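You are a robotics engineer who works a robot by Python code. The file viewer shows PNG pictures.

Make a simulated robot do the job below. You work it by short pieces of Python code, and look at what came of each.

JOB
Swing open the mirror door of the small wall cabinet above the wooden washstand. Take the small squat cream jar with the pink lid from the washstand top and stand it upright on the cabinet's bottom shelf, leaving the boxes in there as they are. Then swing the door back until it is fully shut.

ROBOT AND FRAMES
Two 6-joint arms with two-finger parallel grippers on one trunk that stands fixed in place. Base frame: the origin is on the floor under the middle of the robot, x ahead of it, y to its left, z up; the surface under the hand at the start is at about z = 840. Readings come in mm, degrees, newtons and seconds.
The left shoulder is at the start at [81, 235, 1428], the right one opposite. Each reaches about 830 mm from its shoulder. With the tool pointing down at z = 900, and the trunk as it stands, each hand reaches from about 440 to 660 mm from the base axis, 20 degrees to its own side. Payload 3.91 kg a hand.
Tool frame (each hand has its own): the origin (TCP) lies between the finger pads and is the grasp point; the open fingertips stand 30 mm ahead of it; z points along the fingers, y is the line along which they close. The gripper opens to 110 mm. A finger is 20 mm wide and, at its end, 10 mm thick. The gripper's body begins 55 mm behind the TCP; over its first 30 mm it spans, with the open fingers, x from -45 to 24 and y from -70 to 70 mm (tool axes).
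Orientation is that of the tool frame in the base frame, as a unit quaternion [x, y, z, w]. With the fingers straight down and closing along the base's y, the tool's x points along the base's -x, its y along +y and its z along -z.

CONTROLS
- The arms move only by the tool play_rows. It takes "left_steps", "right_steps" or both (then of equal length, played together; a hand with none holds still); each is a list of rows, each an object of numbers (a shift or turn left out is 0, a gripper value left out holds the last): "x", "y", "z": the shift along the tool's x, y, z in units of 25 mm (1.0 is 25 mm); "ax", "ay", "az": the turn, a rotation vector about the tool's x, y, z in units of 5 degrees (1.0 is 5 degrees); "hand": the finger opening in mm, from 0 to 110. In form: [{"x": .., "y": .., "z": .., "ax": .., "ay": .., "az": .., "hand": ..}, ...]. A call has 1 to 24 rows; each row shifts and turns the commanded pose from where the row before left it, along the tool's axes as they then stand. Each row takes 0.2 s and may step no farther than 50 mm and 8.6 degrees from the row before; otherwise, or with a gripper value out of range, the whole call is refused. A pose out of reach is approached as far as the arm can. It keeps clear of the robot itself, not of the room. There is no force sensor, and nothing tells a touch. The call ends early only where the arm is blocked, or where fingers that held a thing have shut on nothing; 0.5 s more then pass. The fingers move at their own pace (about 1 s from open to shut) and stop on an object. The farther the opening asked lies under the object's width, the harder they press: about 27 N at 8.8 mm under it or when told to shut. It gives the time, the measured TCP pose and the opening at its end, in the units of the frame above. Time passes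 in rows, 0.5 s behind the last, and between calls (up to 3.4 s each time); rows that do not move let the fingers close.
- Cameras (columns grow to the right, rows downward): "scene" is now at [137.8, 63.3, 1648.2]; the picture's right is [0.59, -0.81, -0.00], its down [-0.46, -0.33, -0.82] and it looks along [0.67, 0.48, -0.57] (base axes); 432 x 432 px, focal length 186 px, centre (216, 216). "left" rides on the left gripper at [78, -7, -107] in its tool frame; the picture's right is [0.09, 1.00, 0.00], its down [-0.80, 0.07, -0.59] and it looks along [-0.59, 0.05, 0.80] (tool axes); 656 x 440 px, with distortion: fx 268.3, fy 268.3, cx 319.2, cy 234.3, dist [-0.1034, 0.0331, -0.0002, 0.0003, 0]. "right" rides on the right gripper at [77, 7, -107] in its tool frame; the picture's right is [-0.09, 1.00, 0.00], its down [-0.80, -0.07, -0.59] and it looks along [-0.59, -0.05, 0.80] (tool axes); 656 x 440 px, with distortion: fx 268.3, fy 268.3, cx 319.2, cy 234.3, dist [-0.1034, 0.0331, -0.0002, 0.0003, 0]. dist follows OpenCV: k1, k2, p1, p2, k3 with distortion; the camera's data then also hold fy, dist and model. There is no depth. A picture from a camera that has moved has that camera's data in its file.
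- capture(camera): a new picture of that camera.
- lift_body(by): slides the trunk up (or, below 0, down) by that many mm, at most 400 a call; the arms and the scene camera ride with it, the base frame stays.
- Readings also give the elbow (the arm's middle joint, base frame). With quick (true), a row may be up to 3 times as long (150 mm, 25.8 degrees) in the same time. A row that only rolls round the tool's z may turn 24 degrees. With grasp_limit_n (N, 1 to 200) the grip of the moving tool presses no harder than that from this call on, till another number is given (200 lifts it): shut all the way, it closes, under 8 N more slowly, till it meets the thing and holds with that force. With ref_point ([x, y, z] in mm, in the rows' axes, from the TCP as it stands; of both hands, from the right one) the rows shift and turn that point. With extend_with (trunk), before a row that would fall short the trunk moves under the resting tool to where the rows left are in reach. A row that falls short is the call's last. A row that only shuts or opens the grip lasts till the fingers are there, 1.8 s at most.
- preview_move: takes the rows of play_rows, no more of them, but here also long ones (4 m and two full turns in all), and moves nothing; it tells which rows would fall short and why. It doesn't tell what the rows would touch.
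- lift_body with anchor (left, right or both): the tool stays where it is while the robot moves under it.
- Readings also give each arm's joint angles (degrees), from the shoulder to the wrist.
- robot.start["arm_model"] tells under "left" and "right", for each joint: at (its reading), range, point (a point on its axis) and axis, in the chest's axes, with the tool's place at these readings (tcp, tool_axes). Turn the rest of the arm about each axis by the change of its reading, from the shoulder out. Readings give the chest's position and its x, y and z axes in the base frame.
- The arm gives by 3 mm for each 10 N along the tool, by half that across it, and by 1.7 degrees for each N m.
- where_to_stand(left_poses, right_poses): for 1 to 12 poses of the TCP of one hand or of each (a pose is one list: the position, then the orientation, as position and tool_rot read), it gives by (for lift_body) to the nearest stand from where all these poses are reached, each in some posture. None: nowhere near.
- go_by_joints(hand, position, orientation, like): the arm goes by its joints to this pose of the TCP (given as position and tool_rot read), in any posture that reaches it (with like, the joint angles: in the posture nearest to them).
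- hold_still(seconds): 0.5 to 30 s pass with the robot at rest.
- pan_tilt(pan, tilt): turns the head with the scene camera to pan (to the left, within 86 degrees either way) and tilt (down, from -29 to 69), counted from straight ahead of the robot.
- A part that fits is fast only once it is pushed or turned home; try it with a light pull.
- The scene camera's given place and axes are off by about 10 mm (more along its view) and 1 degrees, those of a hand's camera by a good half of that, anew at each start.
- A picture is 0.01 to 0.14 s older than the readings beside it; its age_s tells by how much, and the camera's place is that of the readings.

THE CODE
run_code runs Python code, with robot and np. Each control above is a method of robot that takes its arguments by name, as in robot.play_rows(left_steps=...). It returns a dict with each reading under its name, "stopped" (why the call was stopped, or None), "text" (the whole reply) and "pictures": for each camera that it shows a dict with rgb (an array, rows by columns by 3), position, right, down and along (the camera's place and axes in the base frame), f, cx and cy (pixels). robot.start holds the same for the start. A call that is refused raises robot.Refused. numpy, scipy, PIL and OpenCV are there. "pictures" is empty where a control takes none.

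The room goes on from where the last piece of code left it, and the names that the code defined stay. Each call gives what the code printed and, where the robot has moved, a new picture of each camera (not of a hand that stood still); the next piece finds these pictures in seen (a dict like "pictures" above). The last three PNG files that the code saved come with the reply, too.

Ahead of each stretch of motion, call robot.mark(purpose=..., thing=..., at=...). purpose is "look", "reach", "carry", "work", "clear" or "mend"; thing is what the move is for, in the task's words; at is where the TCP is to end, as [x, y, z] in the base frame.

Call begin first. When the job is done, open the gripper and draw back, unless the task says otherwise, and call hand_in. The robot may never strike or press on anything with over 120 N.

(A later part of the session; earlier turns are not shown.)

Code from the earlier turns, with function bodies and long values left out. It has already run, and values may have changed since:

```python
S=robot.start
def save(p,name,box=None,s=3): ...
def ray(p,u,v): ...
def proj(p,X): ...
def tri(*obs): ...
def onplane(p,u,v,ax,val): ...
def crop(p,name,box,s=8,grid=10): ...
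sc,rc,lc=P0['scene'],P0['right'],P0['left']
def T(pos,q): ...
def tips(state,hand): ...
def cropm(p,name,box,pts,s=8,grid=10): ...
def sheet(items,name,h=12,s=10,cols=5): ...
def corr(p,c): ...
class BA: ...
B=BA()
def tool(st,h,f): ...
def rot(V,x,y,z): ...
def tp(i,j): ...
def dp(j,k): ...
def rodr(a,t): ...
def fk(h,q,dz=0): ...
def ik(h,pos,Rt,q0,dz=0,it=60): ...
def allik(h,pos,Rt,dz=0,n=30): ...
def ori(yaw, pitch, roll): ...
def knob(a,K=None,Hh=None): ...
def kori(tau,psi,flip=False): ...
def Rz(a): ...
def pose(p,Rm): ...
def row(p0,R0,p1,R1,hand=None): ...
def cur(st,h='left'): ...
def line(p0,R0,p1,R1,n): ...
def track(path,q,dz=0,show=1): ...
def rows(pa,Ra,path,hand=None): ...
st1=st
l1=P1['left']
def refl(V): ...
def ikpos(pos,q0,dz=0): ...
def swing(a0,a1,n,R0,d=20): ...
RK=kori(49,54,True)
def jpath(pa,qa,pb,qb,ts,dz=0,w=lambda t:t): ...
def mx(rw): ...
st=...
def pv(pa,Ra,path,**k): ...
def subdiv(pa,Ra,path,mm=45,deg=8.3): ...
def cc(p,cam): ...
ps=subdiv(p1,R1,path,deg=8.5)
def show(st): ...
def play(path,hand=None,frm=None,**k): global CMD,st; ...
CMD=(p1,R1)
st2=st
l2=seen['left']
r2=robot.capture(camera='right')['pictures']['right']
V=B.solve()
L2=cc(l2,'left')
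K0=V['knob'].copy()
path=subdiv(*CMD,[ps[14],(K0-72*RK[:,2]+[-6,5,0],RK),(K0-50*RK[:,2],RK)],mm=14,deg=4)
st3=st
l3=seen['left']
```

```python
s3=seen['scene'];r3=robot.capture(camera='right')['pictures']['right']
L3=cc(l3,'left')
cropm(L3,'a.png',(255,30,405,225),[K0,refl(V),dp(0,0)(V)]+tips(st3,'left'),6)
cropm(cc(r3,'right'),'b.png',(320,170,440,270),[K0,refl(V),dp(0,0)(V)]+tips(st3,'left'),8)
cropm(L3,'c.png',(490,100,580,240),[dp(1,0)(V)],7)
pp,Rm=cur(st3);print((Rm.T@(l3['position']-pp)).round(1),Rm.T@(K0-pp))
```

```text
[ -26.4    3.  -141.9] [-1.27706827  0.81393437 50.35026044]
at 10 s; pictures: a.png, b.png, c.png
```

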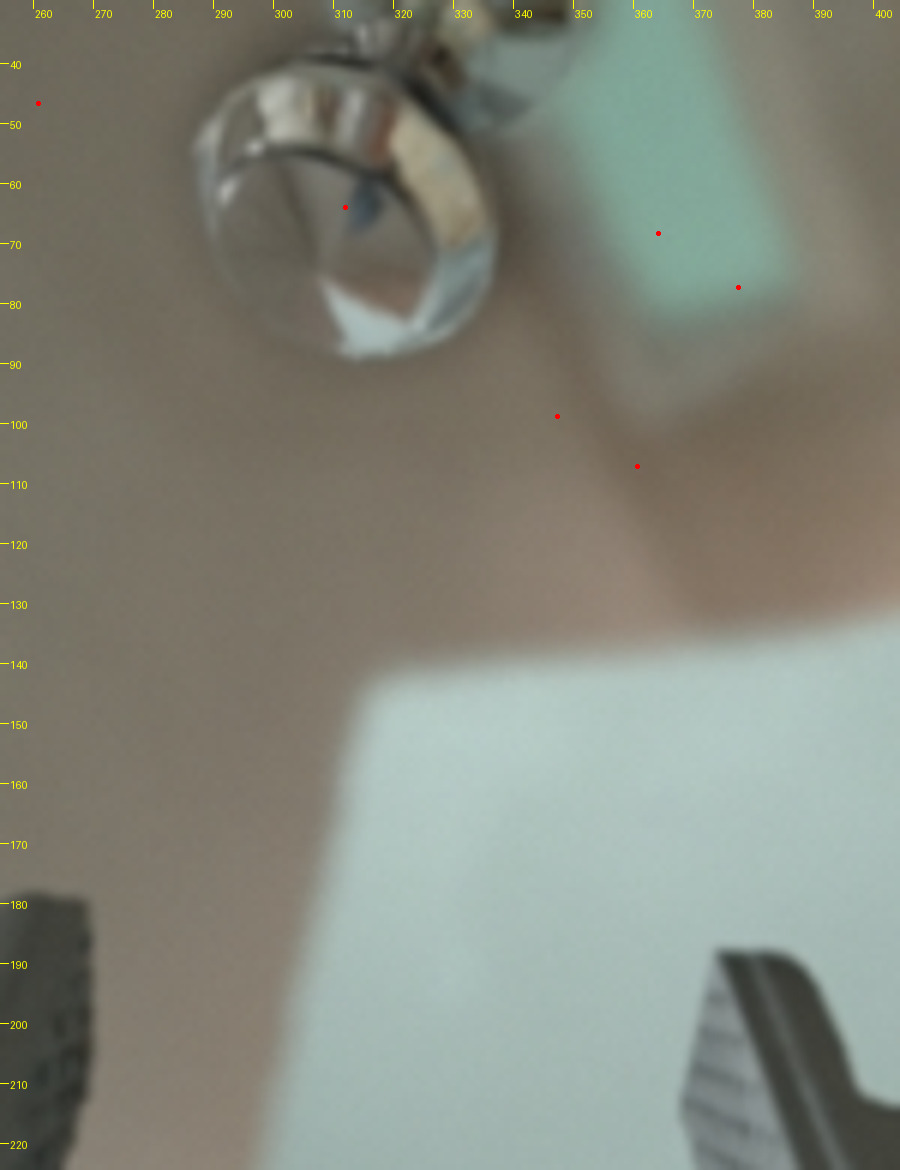

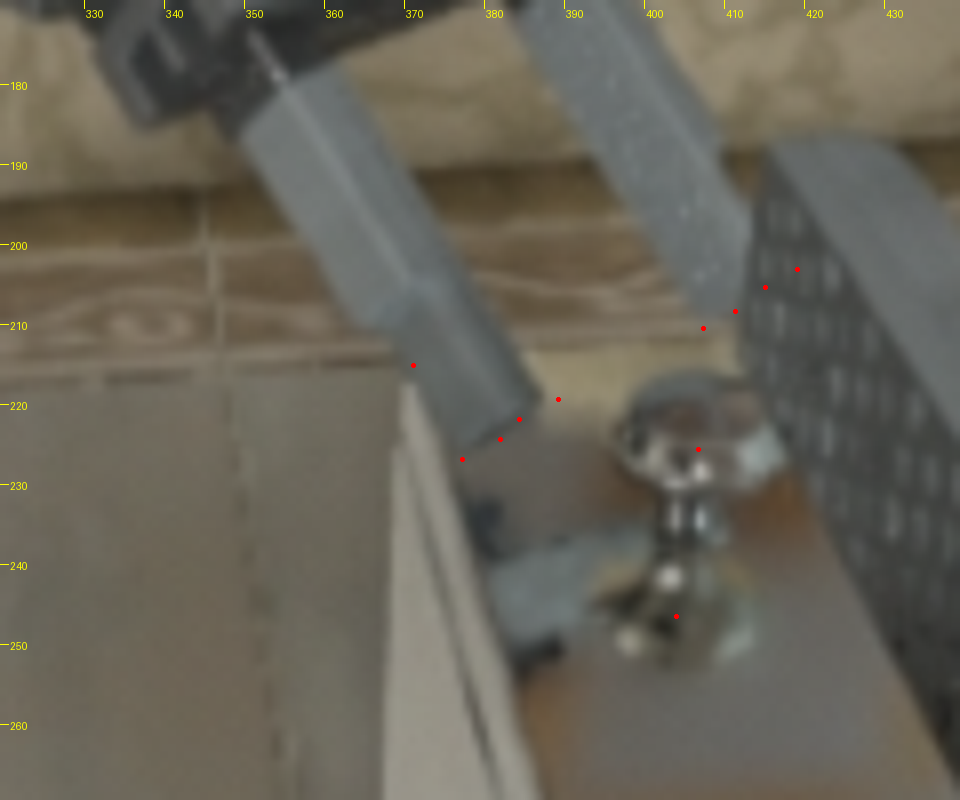

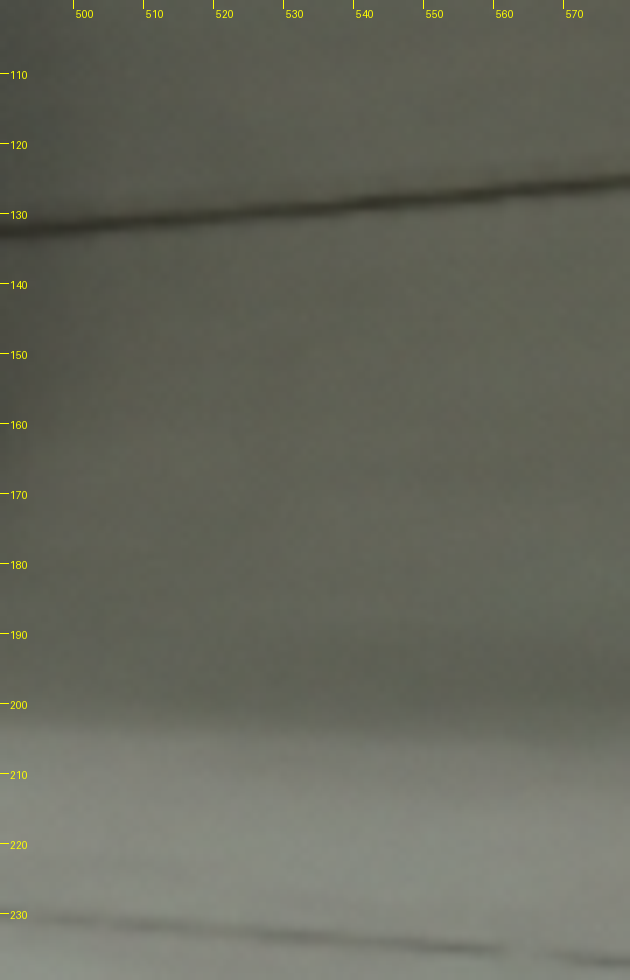

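```python
def cap(c): return robot.capture(camera=c)['pictures'][c]
l3=cap('left');L3=cc(l3,'left')
cropm(L3,'a.png',(255,30,405,225),[K0,refl(V),dp(0,0)(V)]+tips(st3,'left'),6)
cropm(L3,'c.png',(490,100,580,240),[dp(1,0)(V)],7)
pp,Rm=cur(st3);print((Rm.T@(l3['position']-pp)).round(1),Rm.T@(K0-pp))
```

```text
[  76.6   -7.8 -106.4] [-1.27706827  0.81393437 50.35026044]
at 10 s; pictures: a.png, c.png
```

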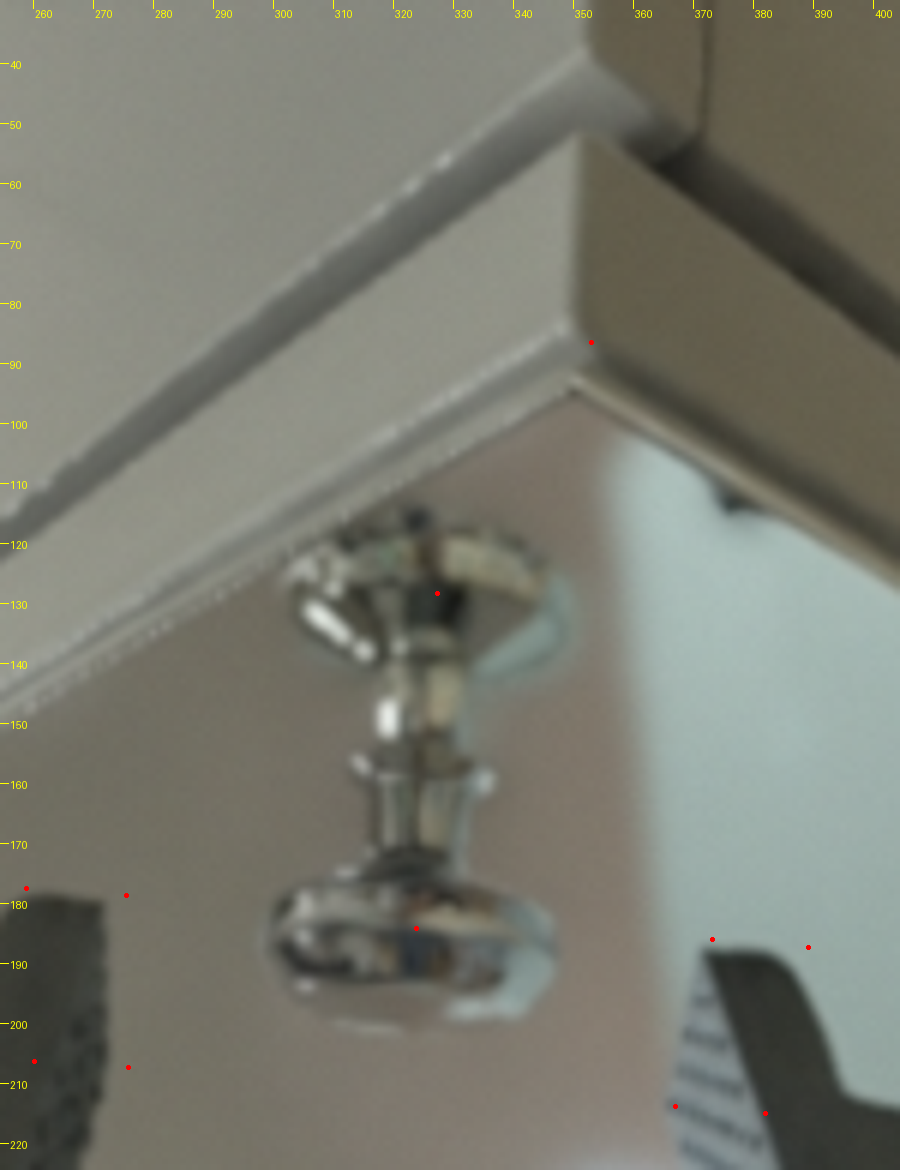

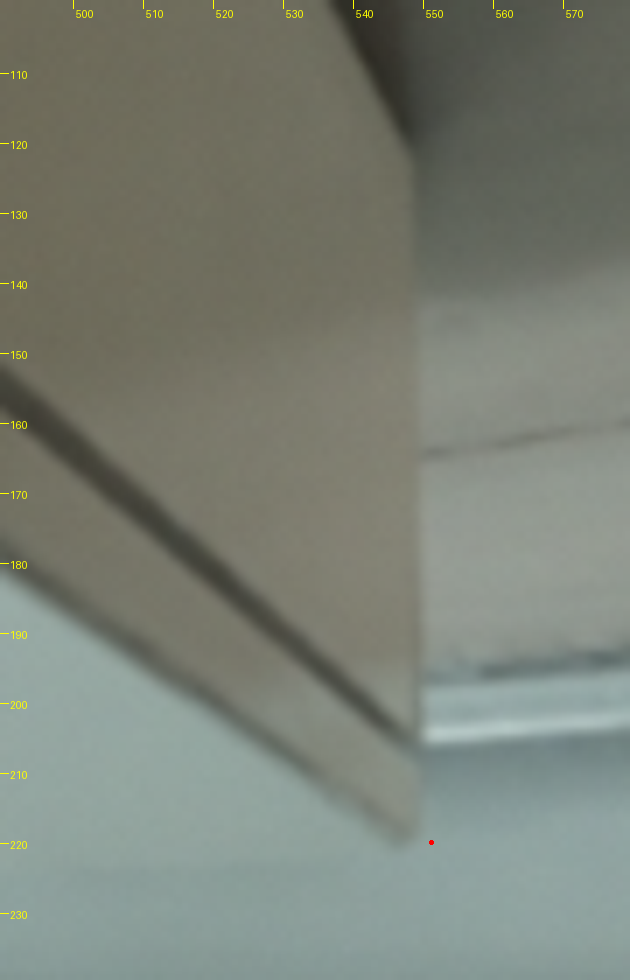

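```python
pg=CMD[0]+RK@[-2,1.7,32]
robot.mark(purpose='reach',thing='knob of the mirror door',at=[float(x) for x in pg])
path=line(*CMD,pg,RK,4)+[(pg,RK),(pg,RK)]
play(path,hand=[58,58,58,58,58,0]);
st4=st;l4=cap('left');r4=cap('right')
crop(l4,'a.png',(255,90,405,260),6);crop(r4,'b.png',(340,170,440,270),8)
```

```text
t 12.5 stopped None L [735.3, 209.3, 1278.9] [-0.289, 0.334, -0.11, 0.89] w 33.8 q [39.9, -4.7, 0.0, 54.9, 43.9, 54.4, -14.0] elbow [318.9, 180.7, 1169.8] R [595.8, 99.6, 1510.0] chest [7.8, 3.2, 1428.1]
err [ 1.9 -0.3 -0.4] [-0.04  0.06 -0.24]
at 13 s; pictures: scene, left, a.png, b.png
```

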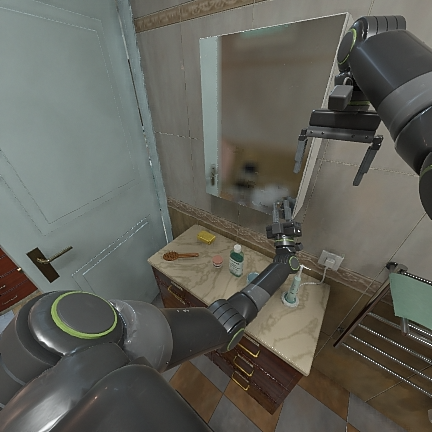

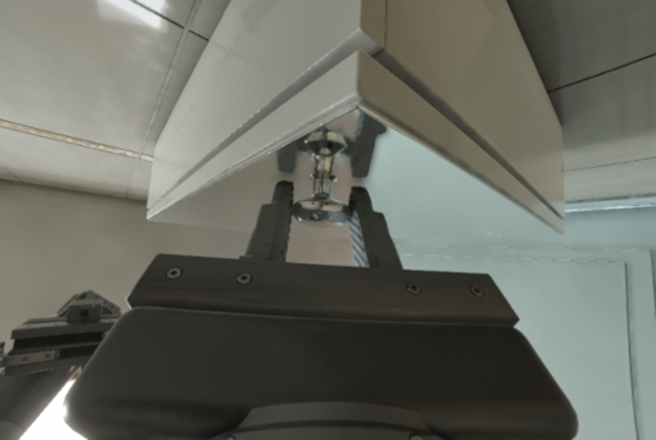

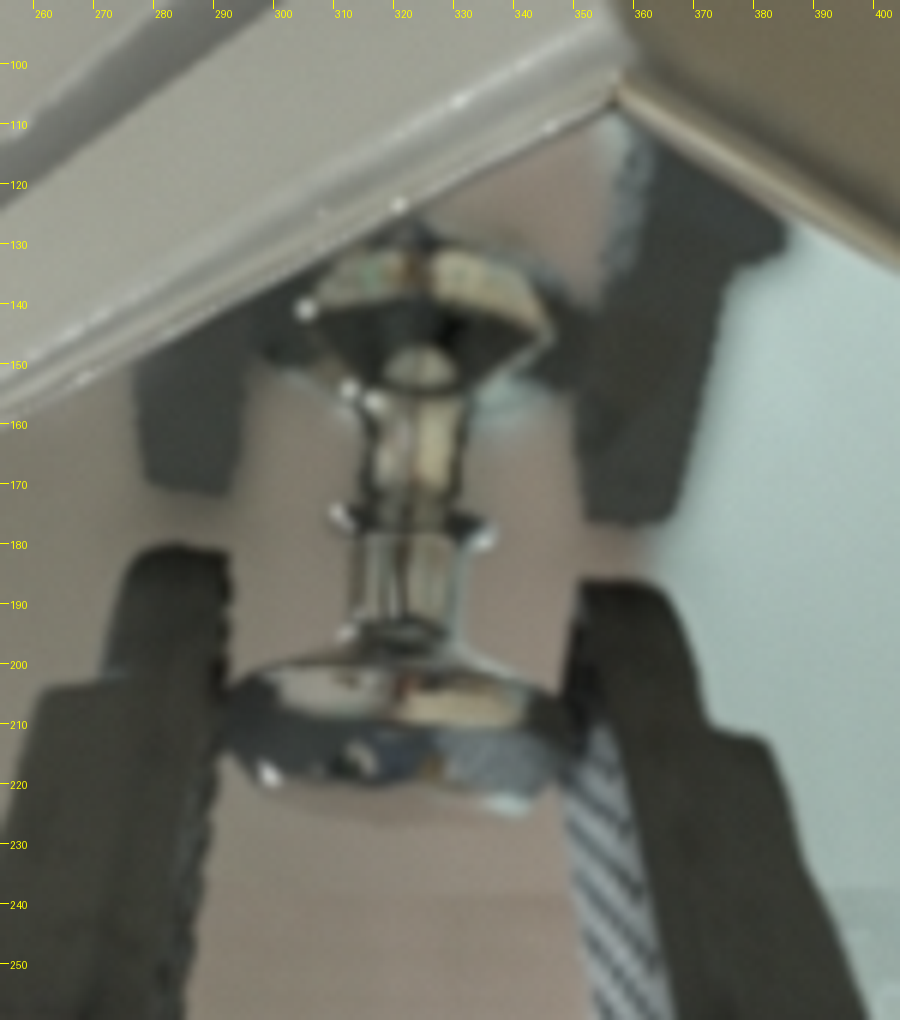

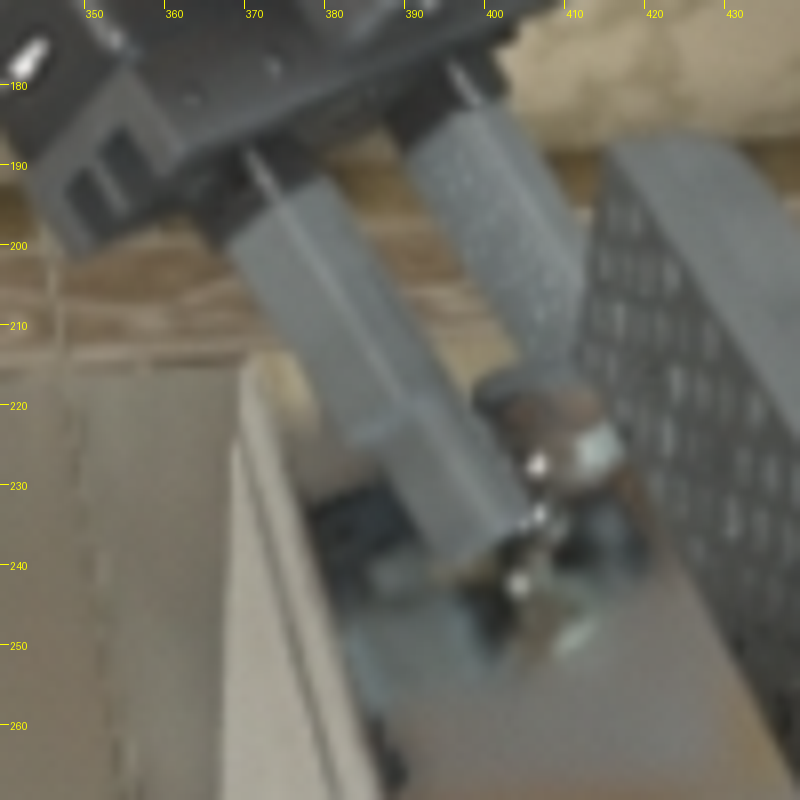

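```python
H=np.array([779.,581.]);G0=(CMD[0].copy(),CMD[1].copy())
def doorpose(a,Hh=None,G=None):
    Hh=np.r_[H if Hh is None else Hh,0];G=G0 if G is None else G
    return (Hh+Rz(-a)@(G[0]-Hh),Rz(-a)@G[1])
angs=[0.5,1.3,2.5,4,6,8.5,11,14,17,20,23,25.5,27.2,28]
path=[doorpose(a) for a in angs]
print(pv(*CMD,path+[doorpose(a) for a in range(34,89,6)]))
robot.mark(purpose='work',thing='mirror door, swung open',at=[float(x) for x in doorpose(80)[0]])
play(path);
st5=st;l5=cap('left');r5=cap('right');s5=cap('scene')
crop(l5,'a.png',(255,90,405,260),6);save(r5,'b.png',s=2)
```

```text
every row is in reach
t 15.8 stopped None L [561.9, 267.5, 1280.8] [-0.2, 0.396, -0.323, 0.836] w 33.8 q [4.6, 5.0, 0.0, 106.1, 26.7, 18.5, 22.6] elbow [130.5, 263.9, 1084.0] R [593.8, 93.6, 1510.1] chest [4.2, -1.5, 1428.3]
err [-2.4 -7.   1.5] [-0.03  0.3  -0.4 ]
at 16 s; pictures: scene, right, left, a.png, b.png
```

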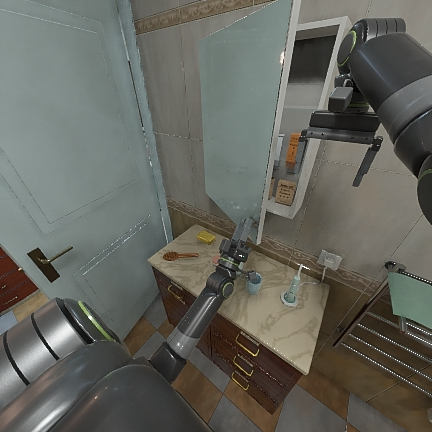

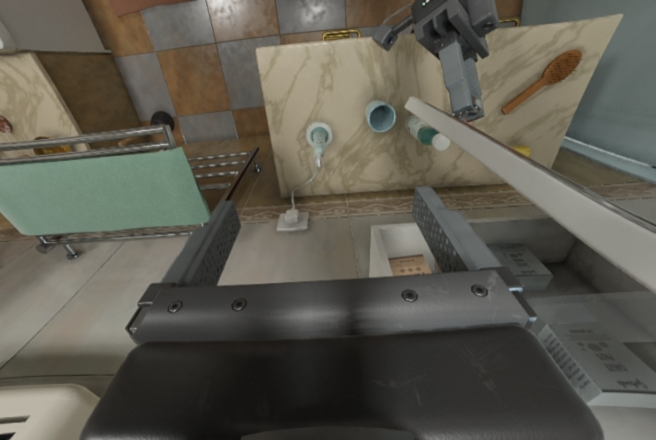

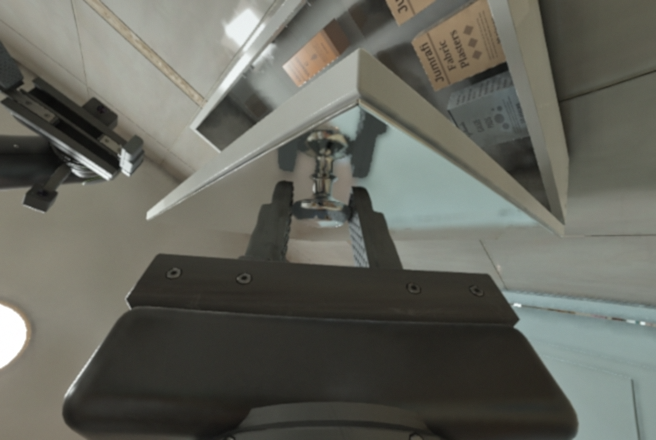

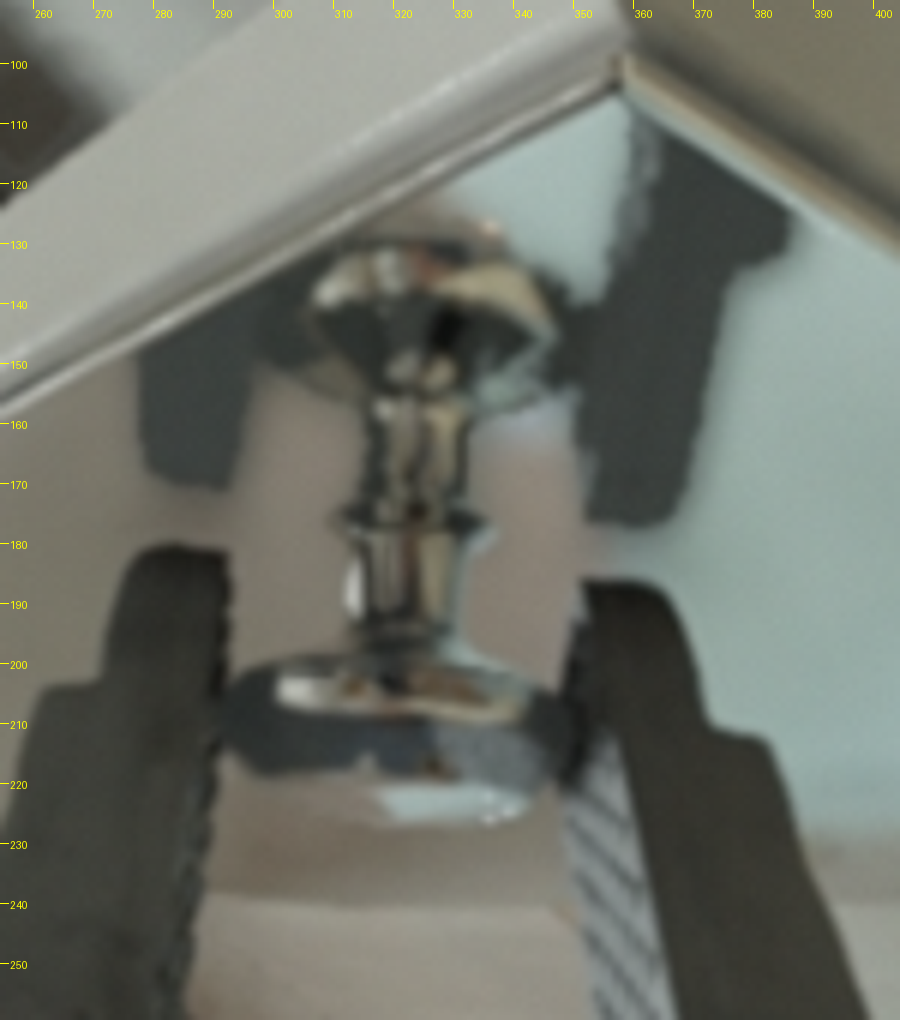

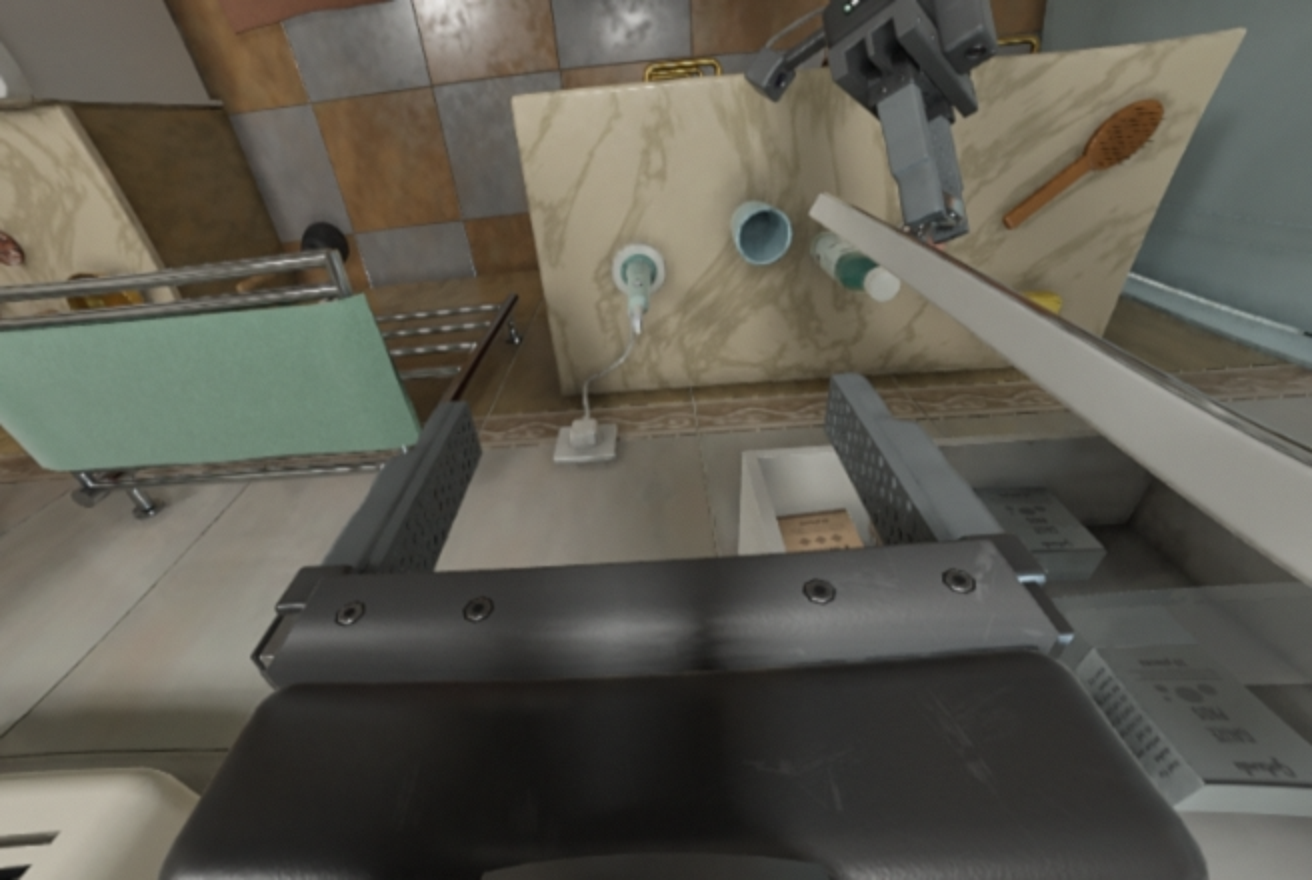

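```python
H=np.array([767.,586.])
path=[doorpose(a) for a in [28.6,30,32.5,36,39.5,43,46.5,50,53,55,56]]
print(pv(*CMD,path+[doorpose(a) for a in range(60,89,4)]))
play(path);
st6=st;l6=cap('left');r6=cap('right');s6=cap('scene')
crop(l6,'a.png',(255,90,405,260),6);crop(s6,'b.png',(180,80,340,240),6)
```

```text
every row is in reach
t 18.4 stopped None L [436.3, 401.2, 1278.9] [-0.098, 0.431, -0.517, 0.733] w 33.8 q [-17.4, 47.3, 0.0, 109.2, 30.5, 43.0, 66.7] elbow [5.8, 491.2, 1196.7] R [594.8, 97.3, 1509.5] chest [3.2, 3.3, 1426.7]
err [ 0.2 -2.2 -0.4] [-0.03  0.11 -0.5 ]
at 18 s; pictures: scene, left, a.png, b.png
```

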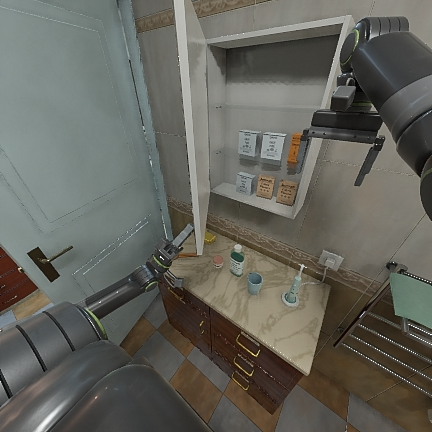

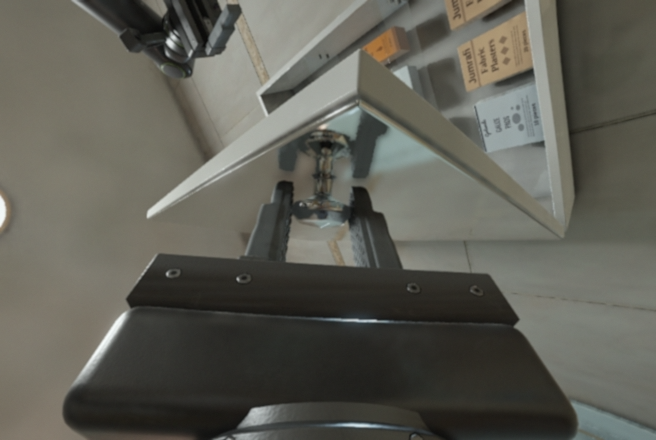

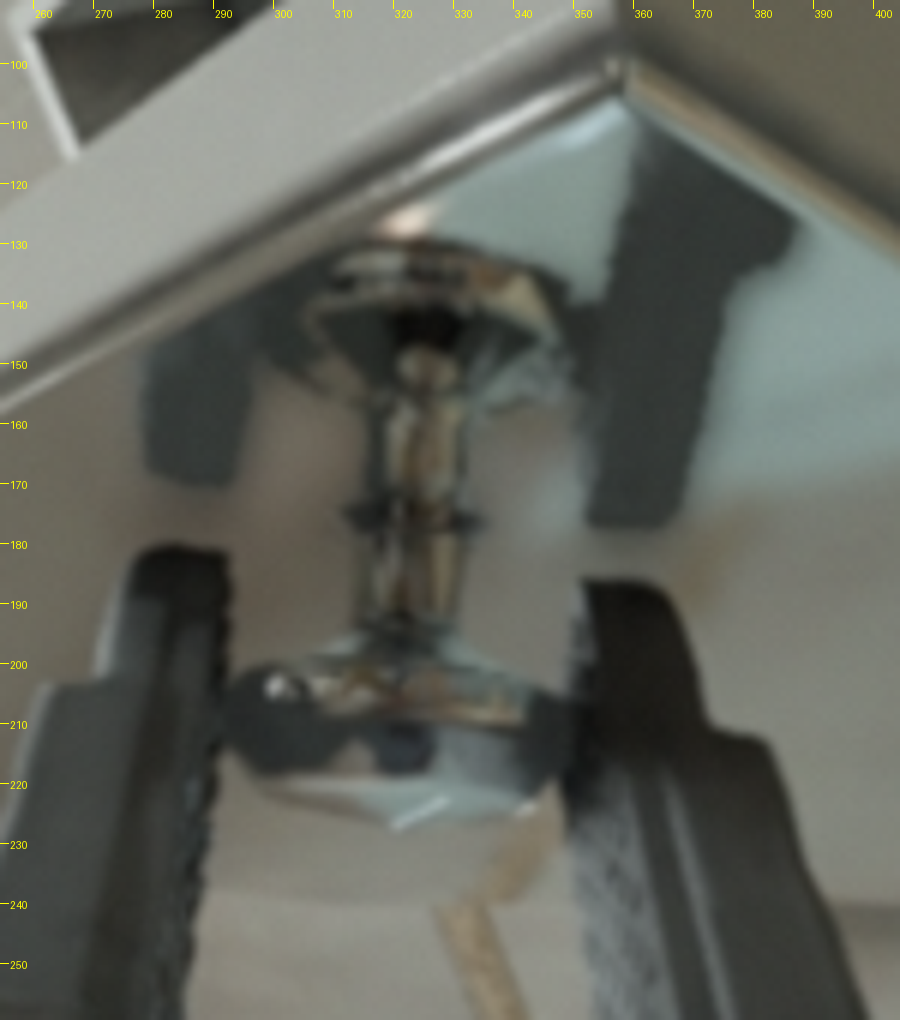

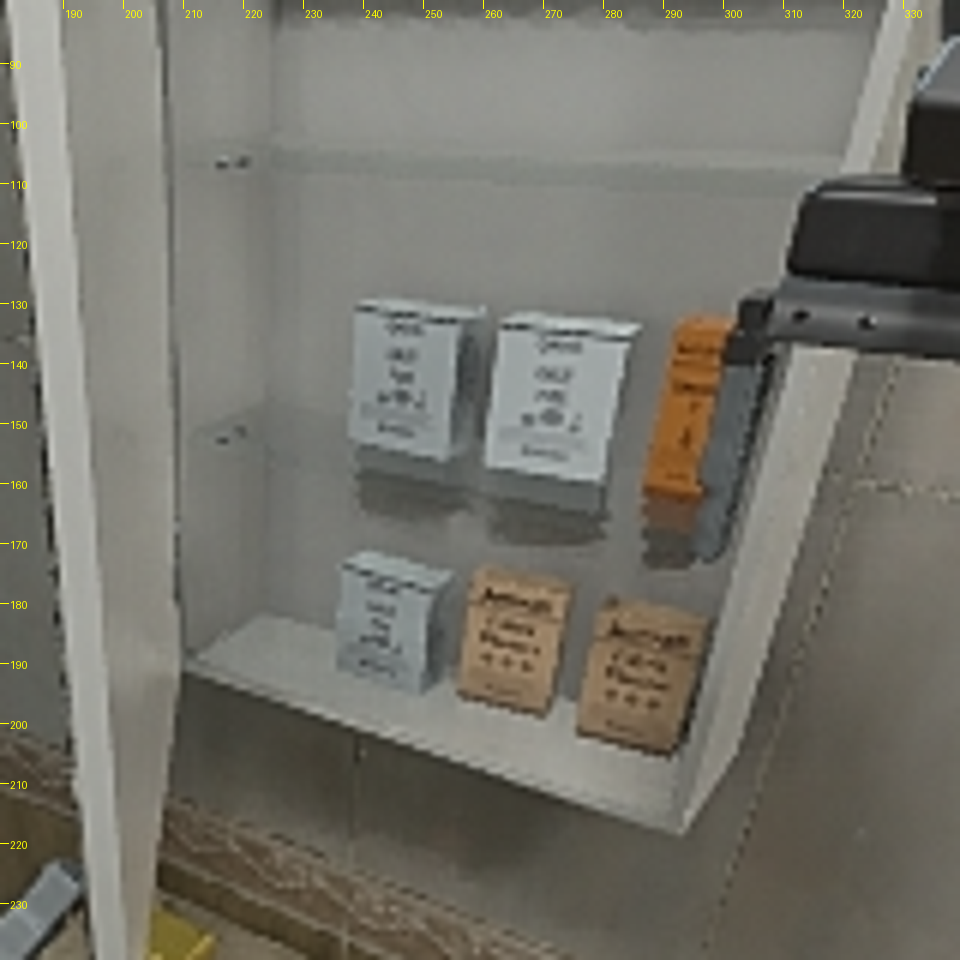

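```python
crop(l6,'a.png',(440,0,600,250),5);crop(r6,'b.png',(440,180,656,400),5);crop(s6,'c.png',(200,135,270,210),13)
```

```text
at 18 s; pictures: a.png, b.png, c.png
```

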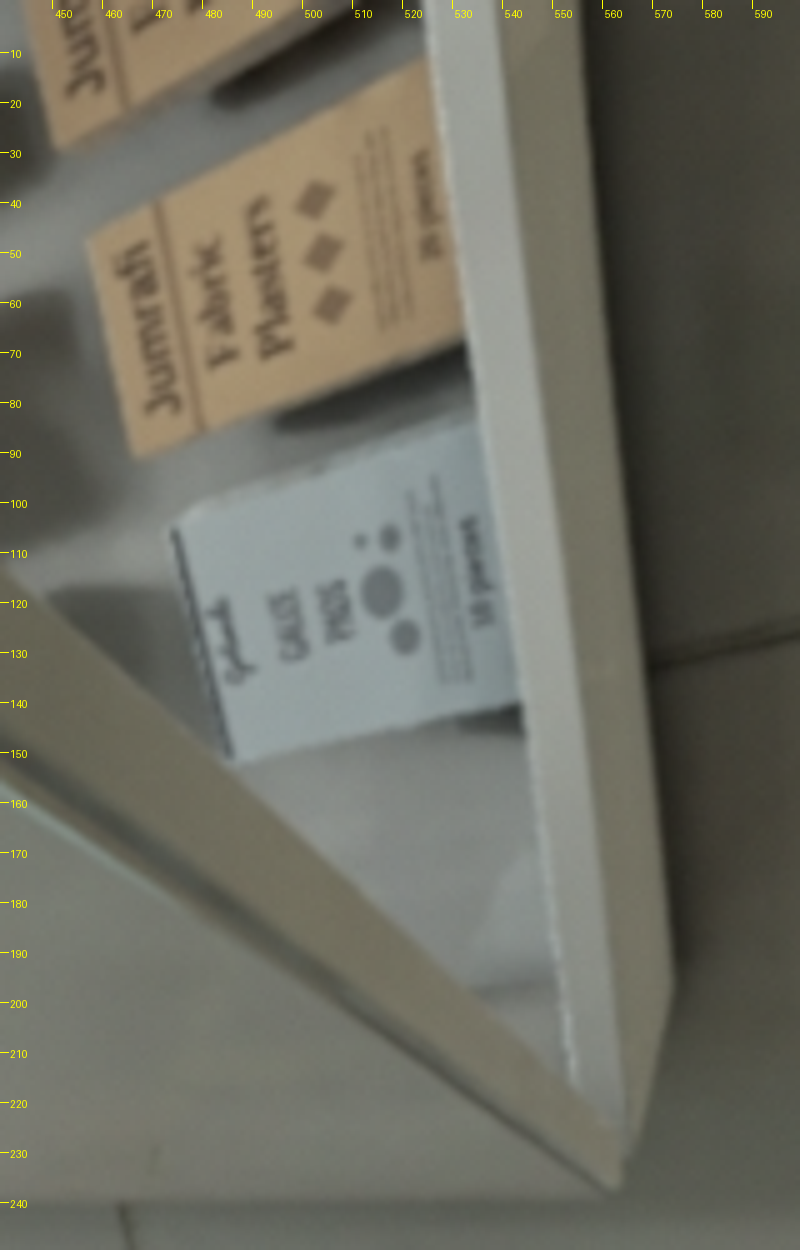

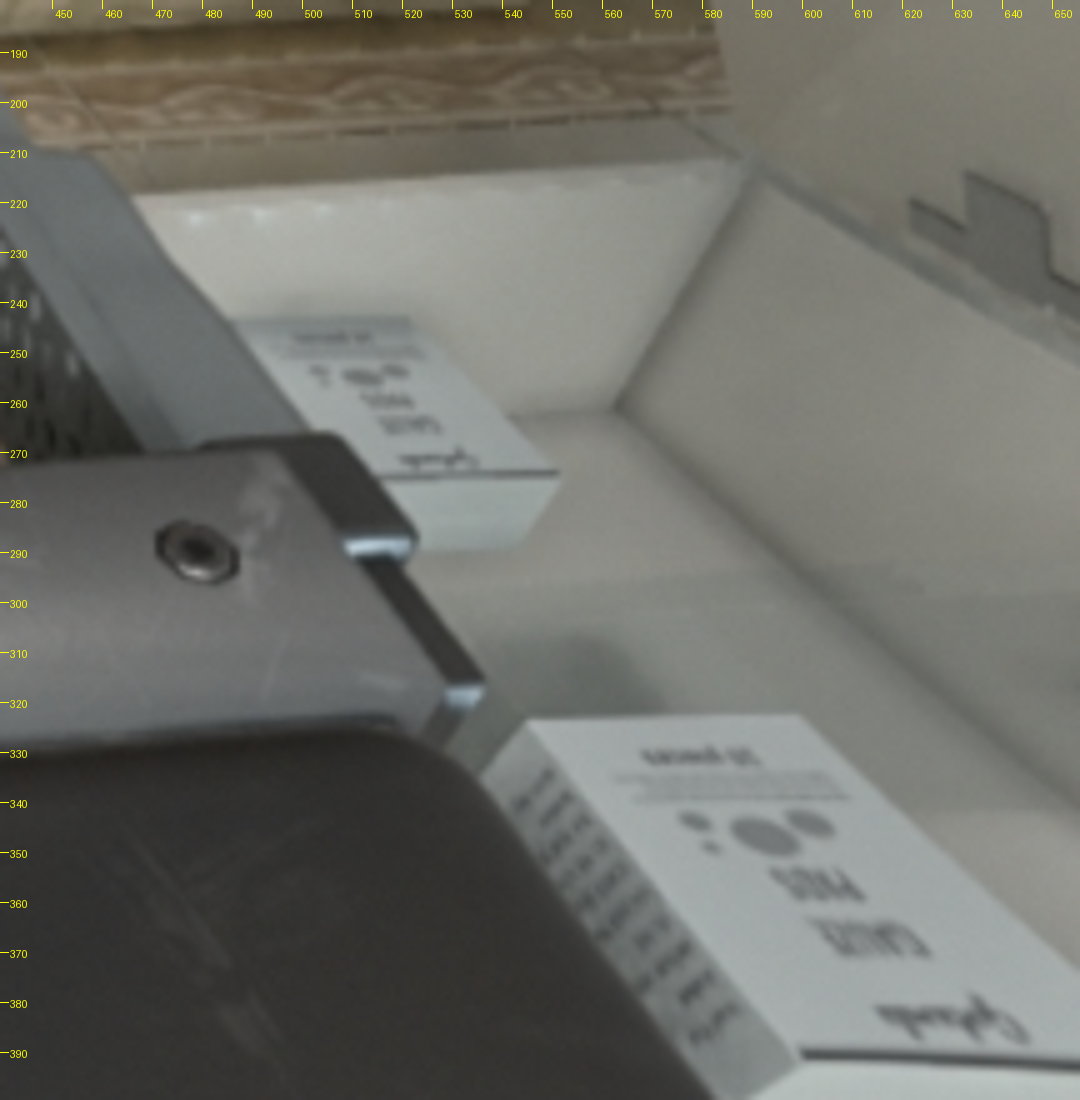

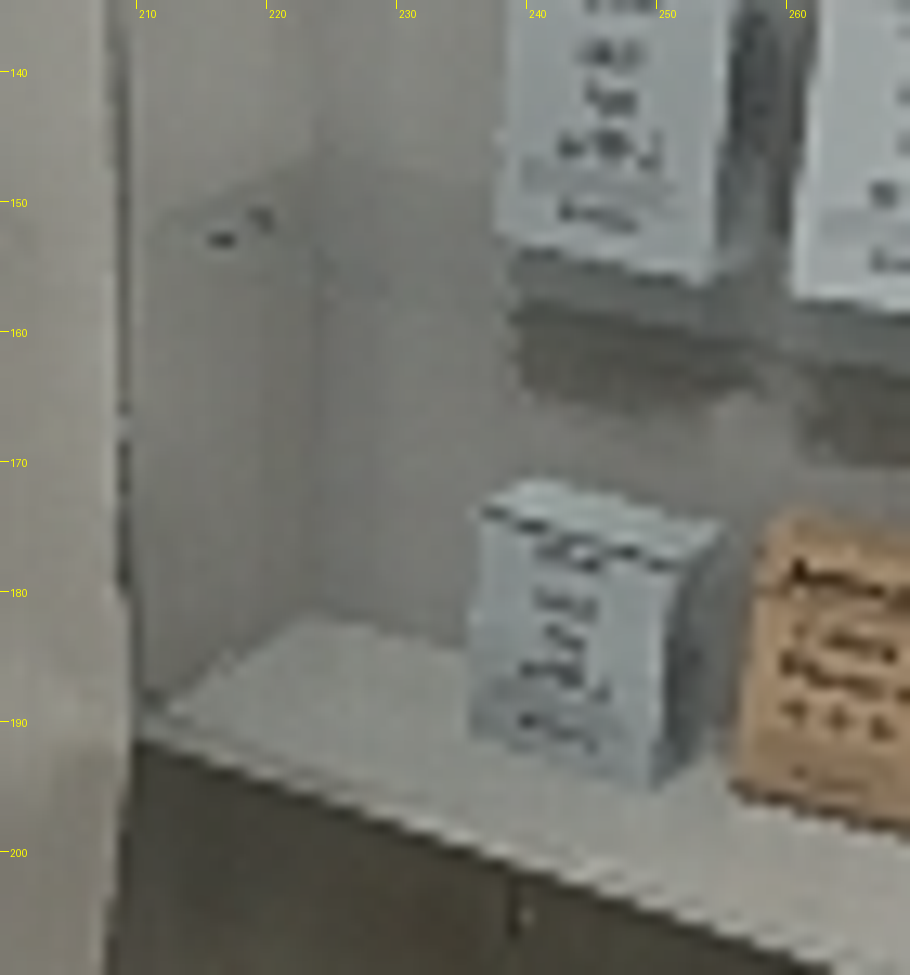

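```python
L6,R6,S6=cc(l6,'left'),cc(r6,'right'),cc(s6,'scene')
print('box top left front',tri((L6,485.5,152.5),(R6,551.5,274),(S6,236.3,173.5)))
print('box top right front',tri((L6,474,104.5),(S6,251.5,178.2)))
print('box dot',tri((L6,516,118),(R6,512,254.7),(S6,243.3,186.7)))
print('box bottom left',tri((R6,521.5,243),(S6,235.5,191)),onplane(R6,521.5,243,2,1236))
print('back left corner',tri((R6,563,261.5),(S6,223.5,181.5)),onplane(R6,563,261.5,2,1236))
print('front left corner',tri((R6,589.5,214.5),(S6,211.5,189.3)),onplane(R6,589.5,214.5,2,1236))
print('front edge top/bottom',[onplane(L6,u,v,0,789) for u,v in((525,12),(540.5,12),(544,141),(556.5,141))])
print('upper box bottom left',tri((R6,599.5,322),(S6,237.7,152.5)),'right',tri((R6,545,323.5),(S6,253.7,156.3)))
print('glass front', onplane(R6,560,295,2,1410),onplane(R6,620,292.5,2,1410),onplane(S6,211,151.5,1,574),onplane(S6,224,146,1,574))
print('box fronts',[onplane(S6,u,v,2,1236) for u,v in((249.7,195),(255.7,195.5),(270,199),(275.5,201.7),(291,205.5))])
# jar size
for p,pts in((cc(rc,'right'),[(450.3,122),(472,117),(460,131),(462,108.7)]),(cc(lc,'left'),[(333.3,225),(353.2,226),(343,234.3)])):
    print([round(float(np.linalg.norm(onplane(p,u,v,2,V['jar'][2])-V['jar'])),1) for u,v in pts])
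def circ(c,r,z,n=24): return [np.array([c[0]+r*np.cos(t),c[1]+r*np.sin(t),z]) for t in np.arange(n)*2*np.pi/n]
J=V['jar']
cropm(cc(lc,'left'),'a.png',(320,200,365,245),circ(J,28,J[2])+circ(J,27,V['zt']),16)
cropm(S6,'b.png',(200,245,235,280),circ(J,28,J[2])+circ(J,27,V['zt']),20)
```

```text
box top left front (array([ 842.6,  467.5, 1321.6]), [2.1, 2.4, 1.1])
box top right front (array([ 838.3,  388.5, 1321.6]), [1.4, 1.4])
box dot (array([ 839.2,  425.6, 1269.8]), [2.5, 1.1, 1.6])
box bottom left (array([ 843.2,  466.1, 1233.6]), [0.1, 0.1]) [ 841.2  464.  1236. ]
back left corner (array([ 899.8,  575.7, 1234.7]), [0.7, 0.7]) [ 899.   575.2 1236. ]
front left corner (array([ 782.1,  566.6, 1238.9]), [0.8, 0.8]) [ 784.6  571.3 1236. ]
front edge top/bottom [array([ 789. ,  309.1, 1235.2]), array([ 789. ,  317. , 1222.6]), array([ 789. ,  459.5, 1234.9]), array([ 789. ,  463. , 1222.4])]
upper box bottom left (array([ 840.4,  464.6, 1417.5]), [1.0, 1.0]) right (array([ 836.1,  386.8, 1416.4]), [0.6, 0.6])
glass front [ 784.5  387.5 1410. ] [ 787.3  465.8 1410. ] [ 794.3  574.  1415.6] [ 896.3  574.  1418.2]
box fronts [array([ 842.5,  388.8, 1236. ]), array([ 854.3,  364. , 1236. ]), array([ 861.7,  297.4, 1236. ]), array([ 853. ,  268.5, 1236. ]), array([ 860.6,  203.4, 1236. ])]
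[29.6, 29.0, 29.7, 29.2]
[28.8, 28.5, 30.0]
at 18 s; pictures: a.png, b.png
```

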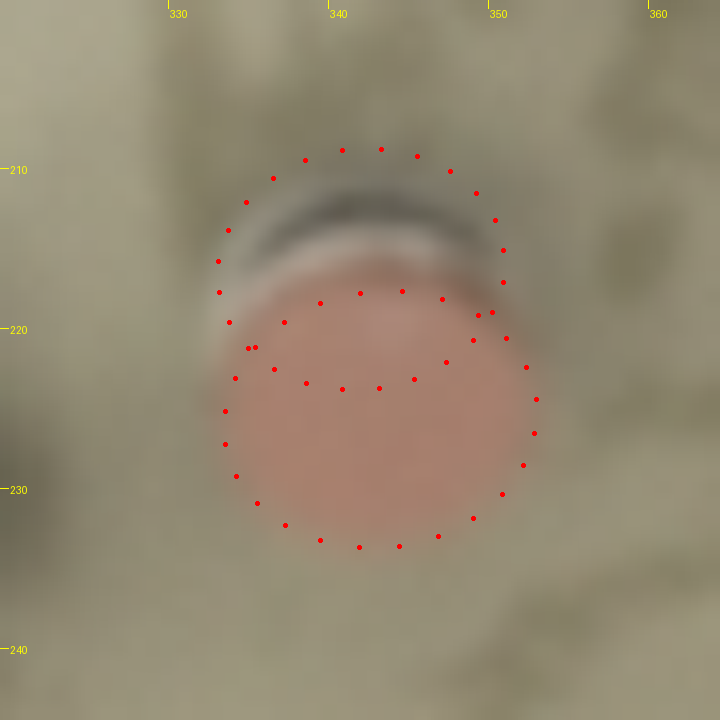

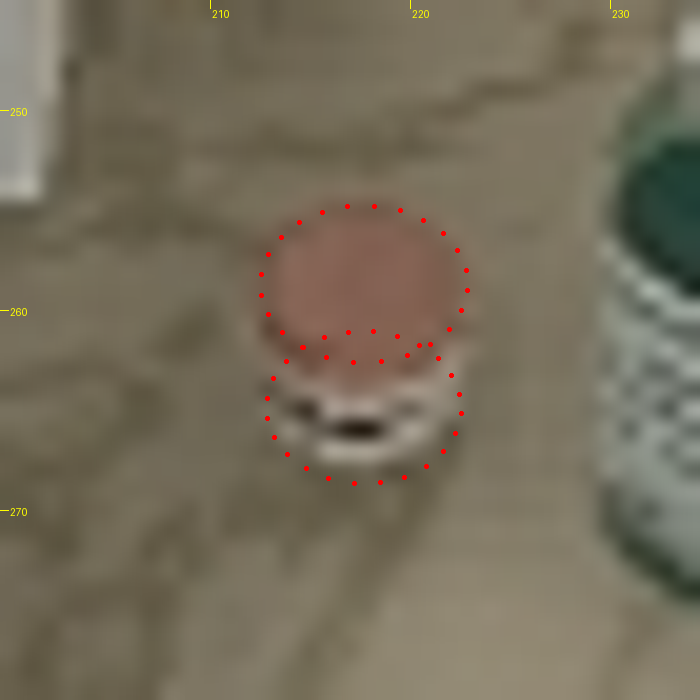

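```python
path=[doorpose(a) for a in [56.7,58.3,61,64.5,68,71.5,75,78,80.5,82.7,84.2,85]]
print(pv(*CMD,path))
robot.mark(purpose='work',thing='mirror door, swung open',at=[float(x) for x in path[-1][0]])
play(path);
st7=st;l7=cap('left');r7=cap('right');s7=cap('scene')
crop(l7,'a.png',(255,90,405,260),6);crop(r7,'b.png',(440,100,656,400),4)
```

```text
every row is in reach
t 21.2 stopped None L [386.0, 586.1, 1279.0] [-0.014, -0.443, 0.684, -0.58] w 33.8 q [-7.8, 63.2, 0.0, 60.1, 17.9, 95.5, 117.3] elbow [67.1, 547.5, 1270.7] R [592.5, 98.0, 1511.9] chest [1.7, 5.3, 1428.4]
err [-3.1 -0.6 -0.3] [ 0.19  0.13 -0.56]
at 21 s; pictures: scene, left, a.png, b.png
```

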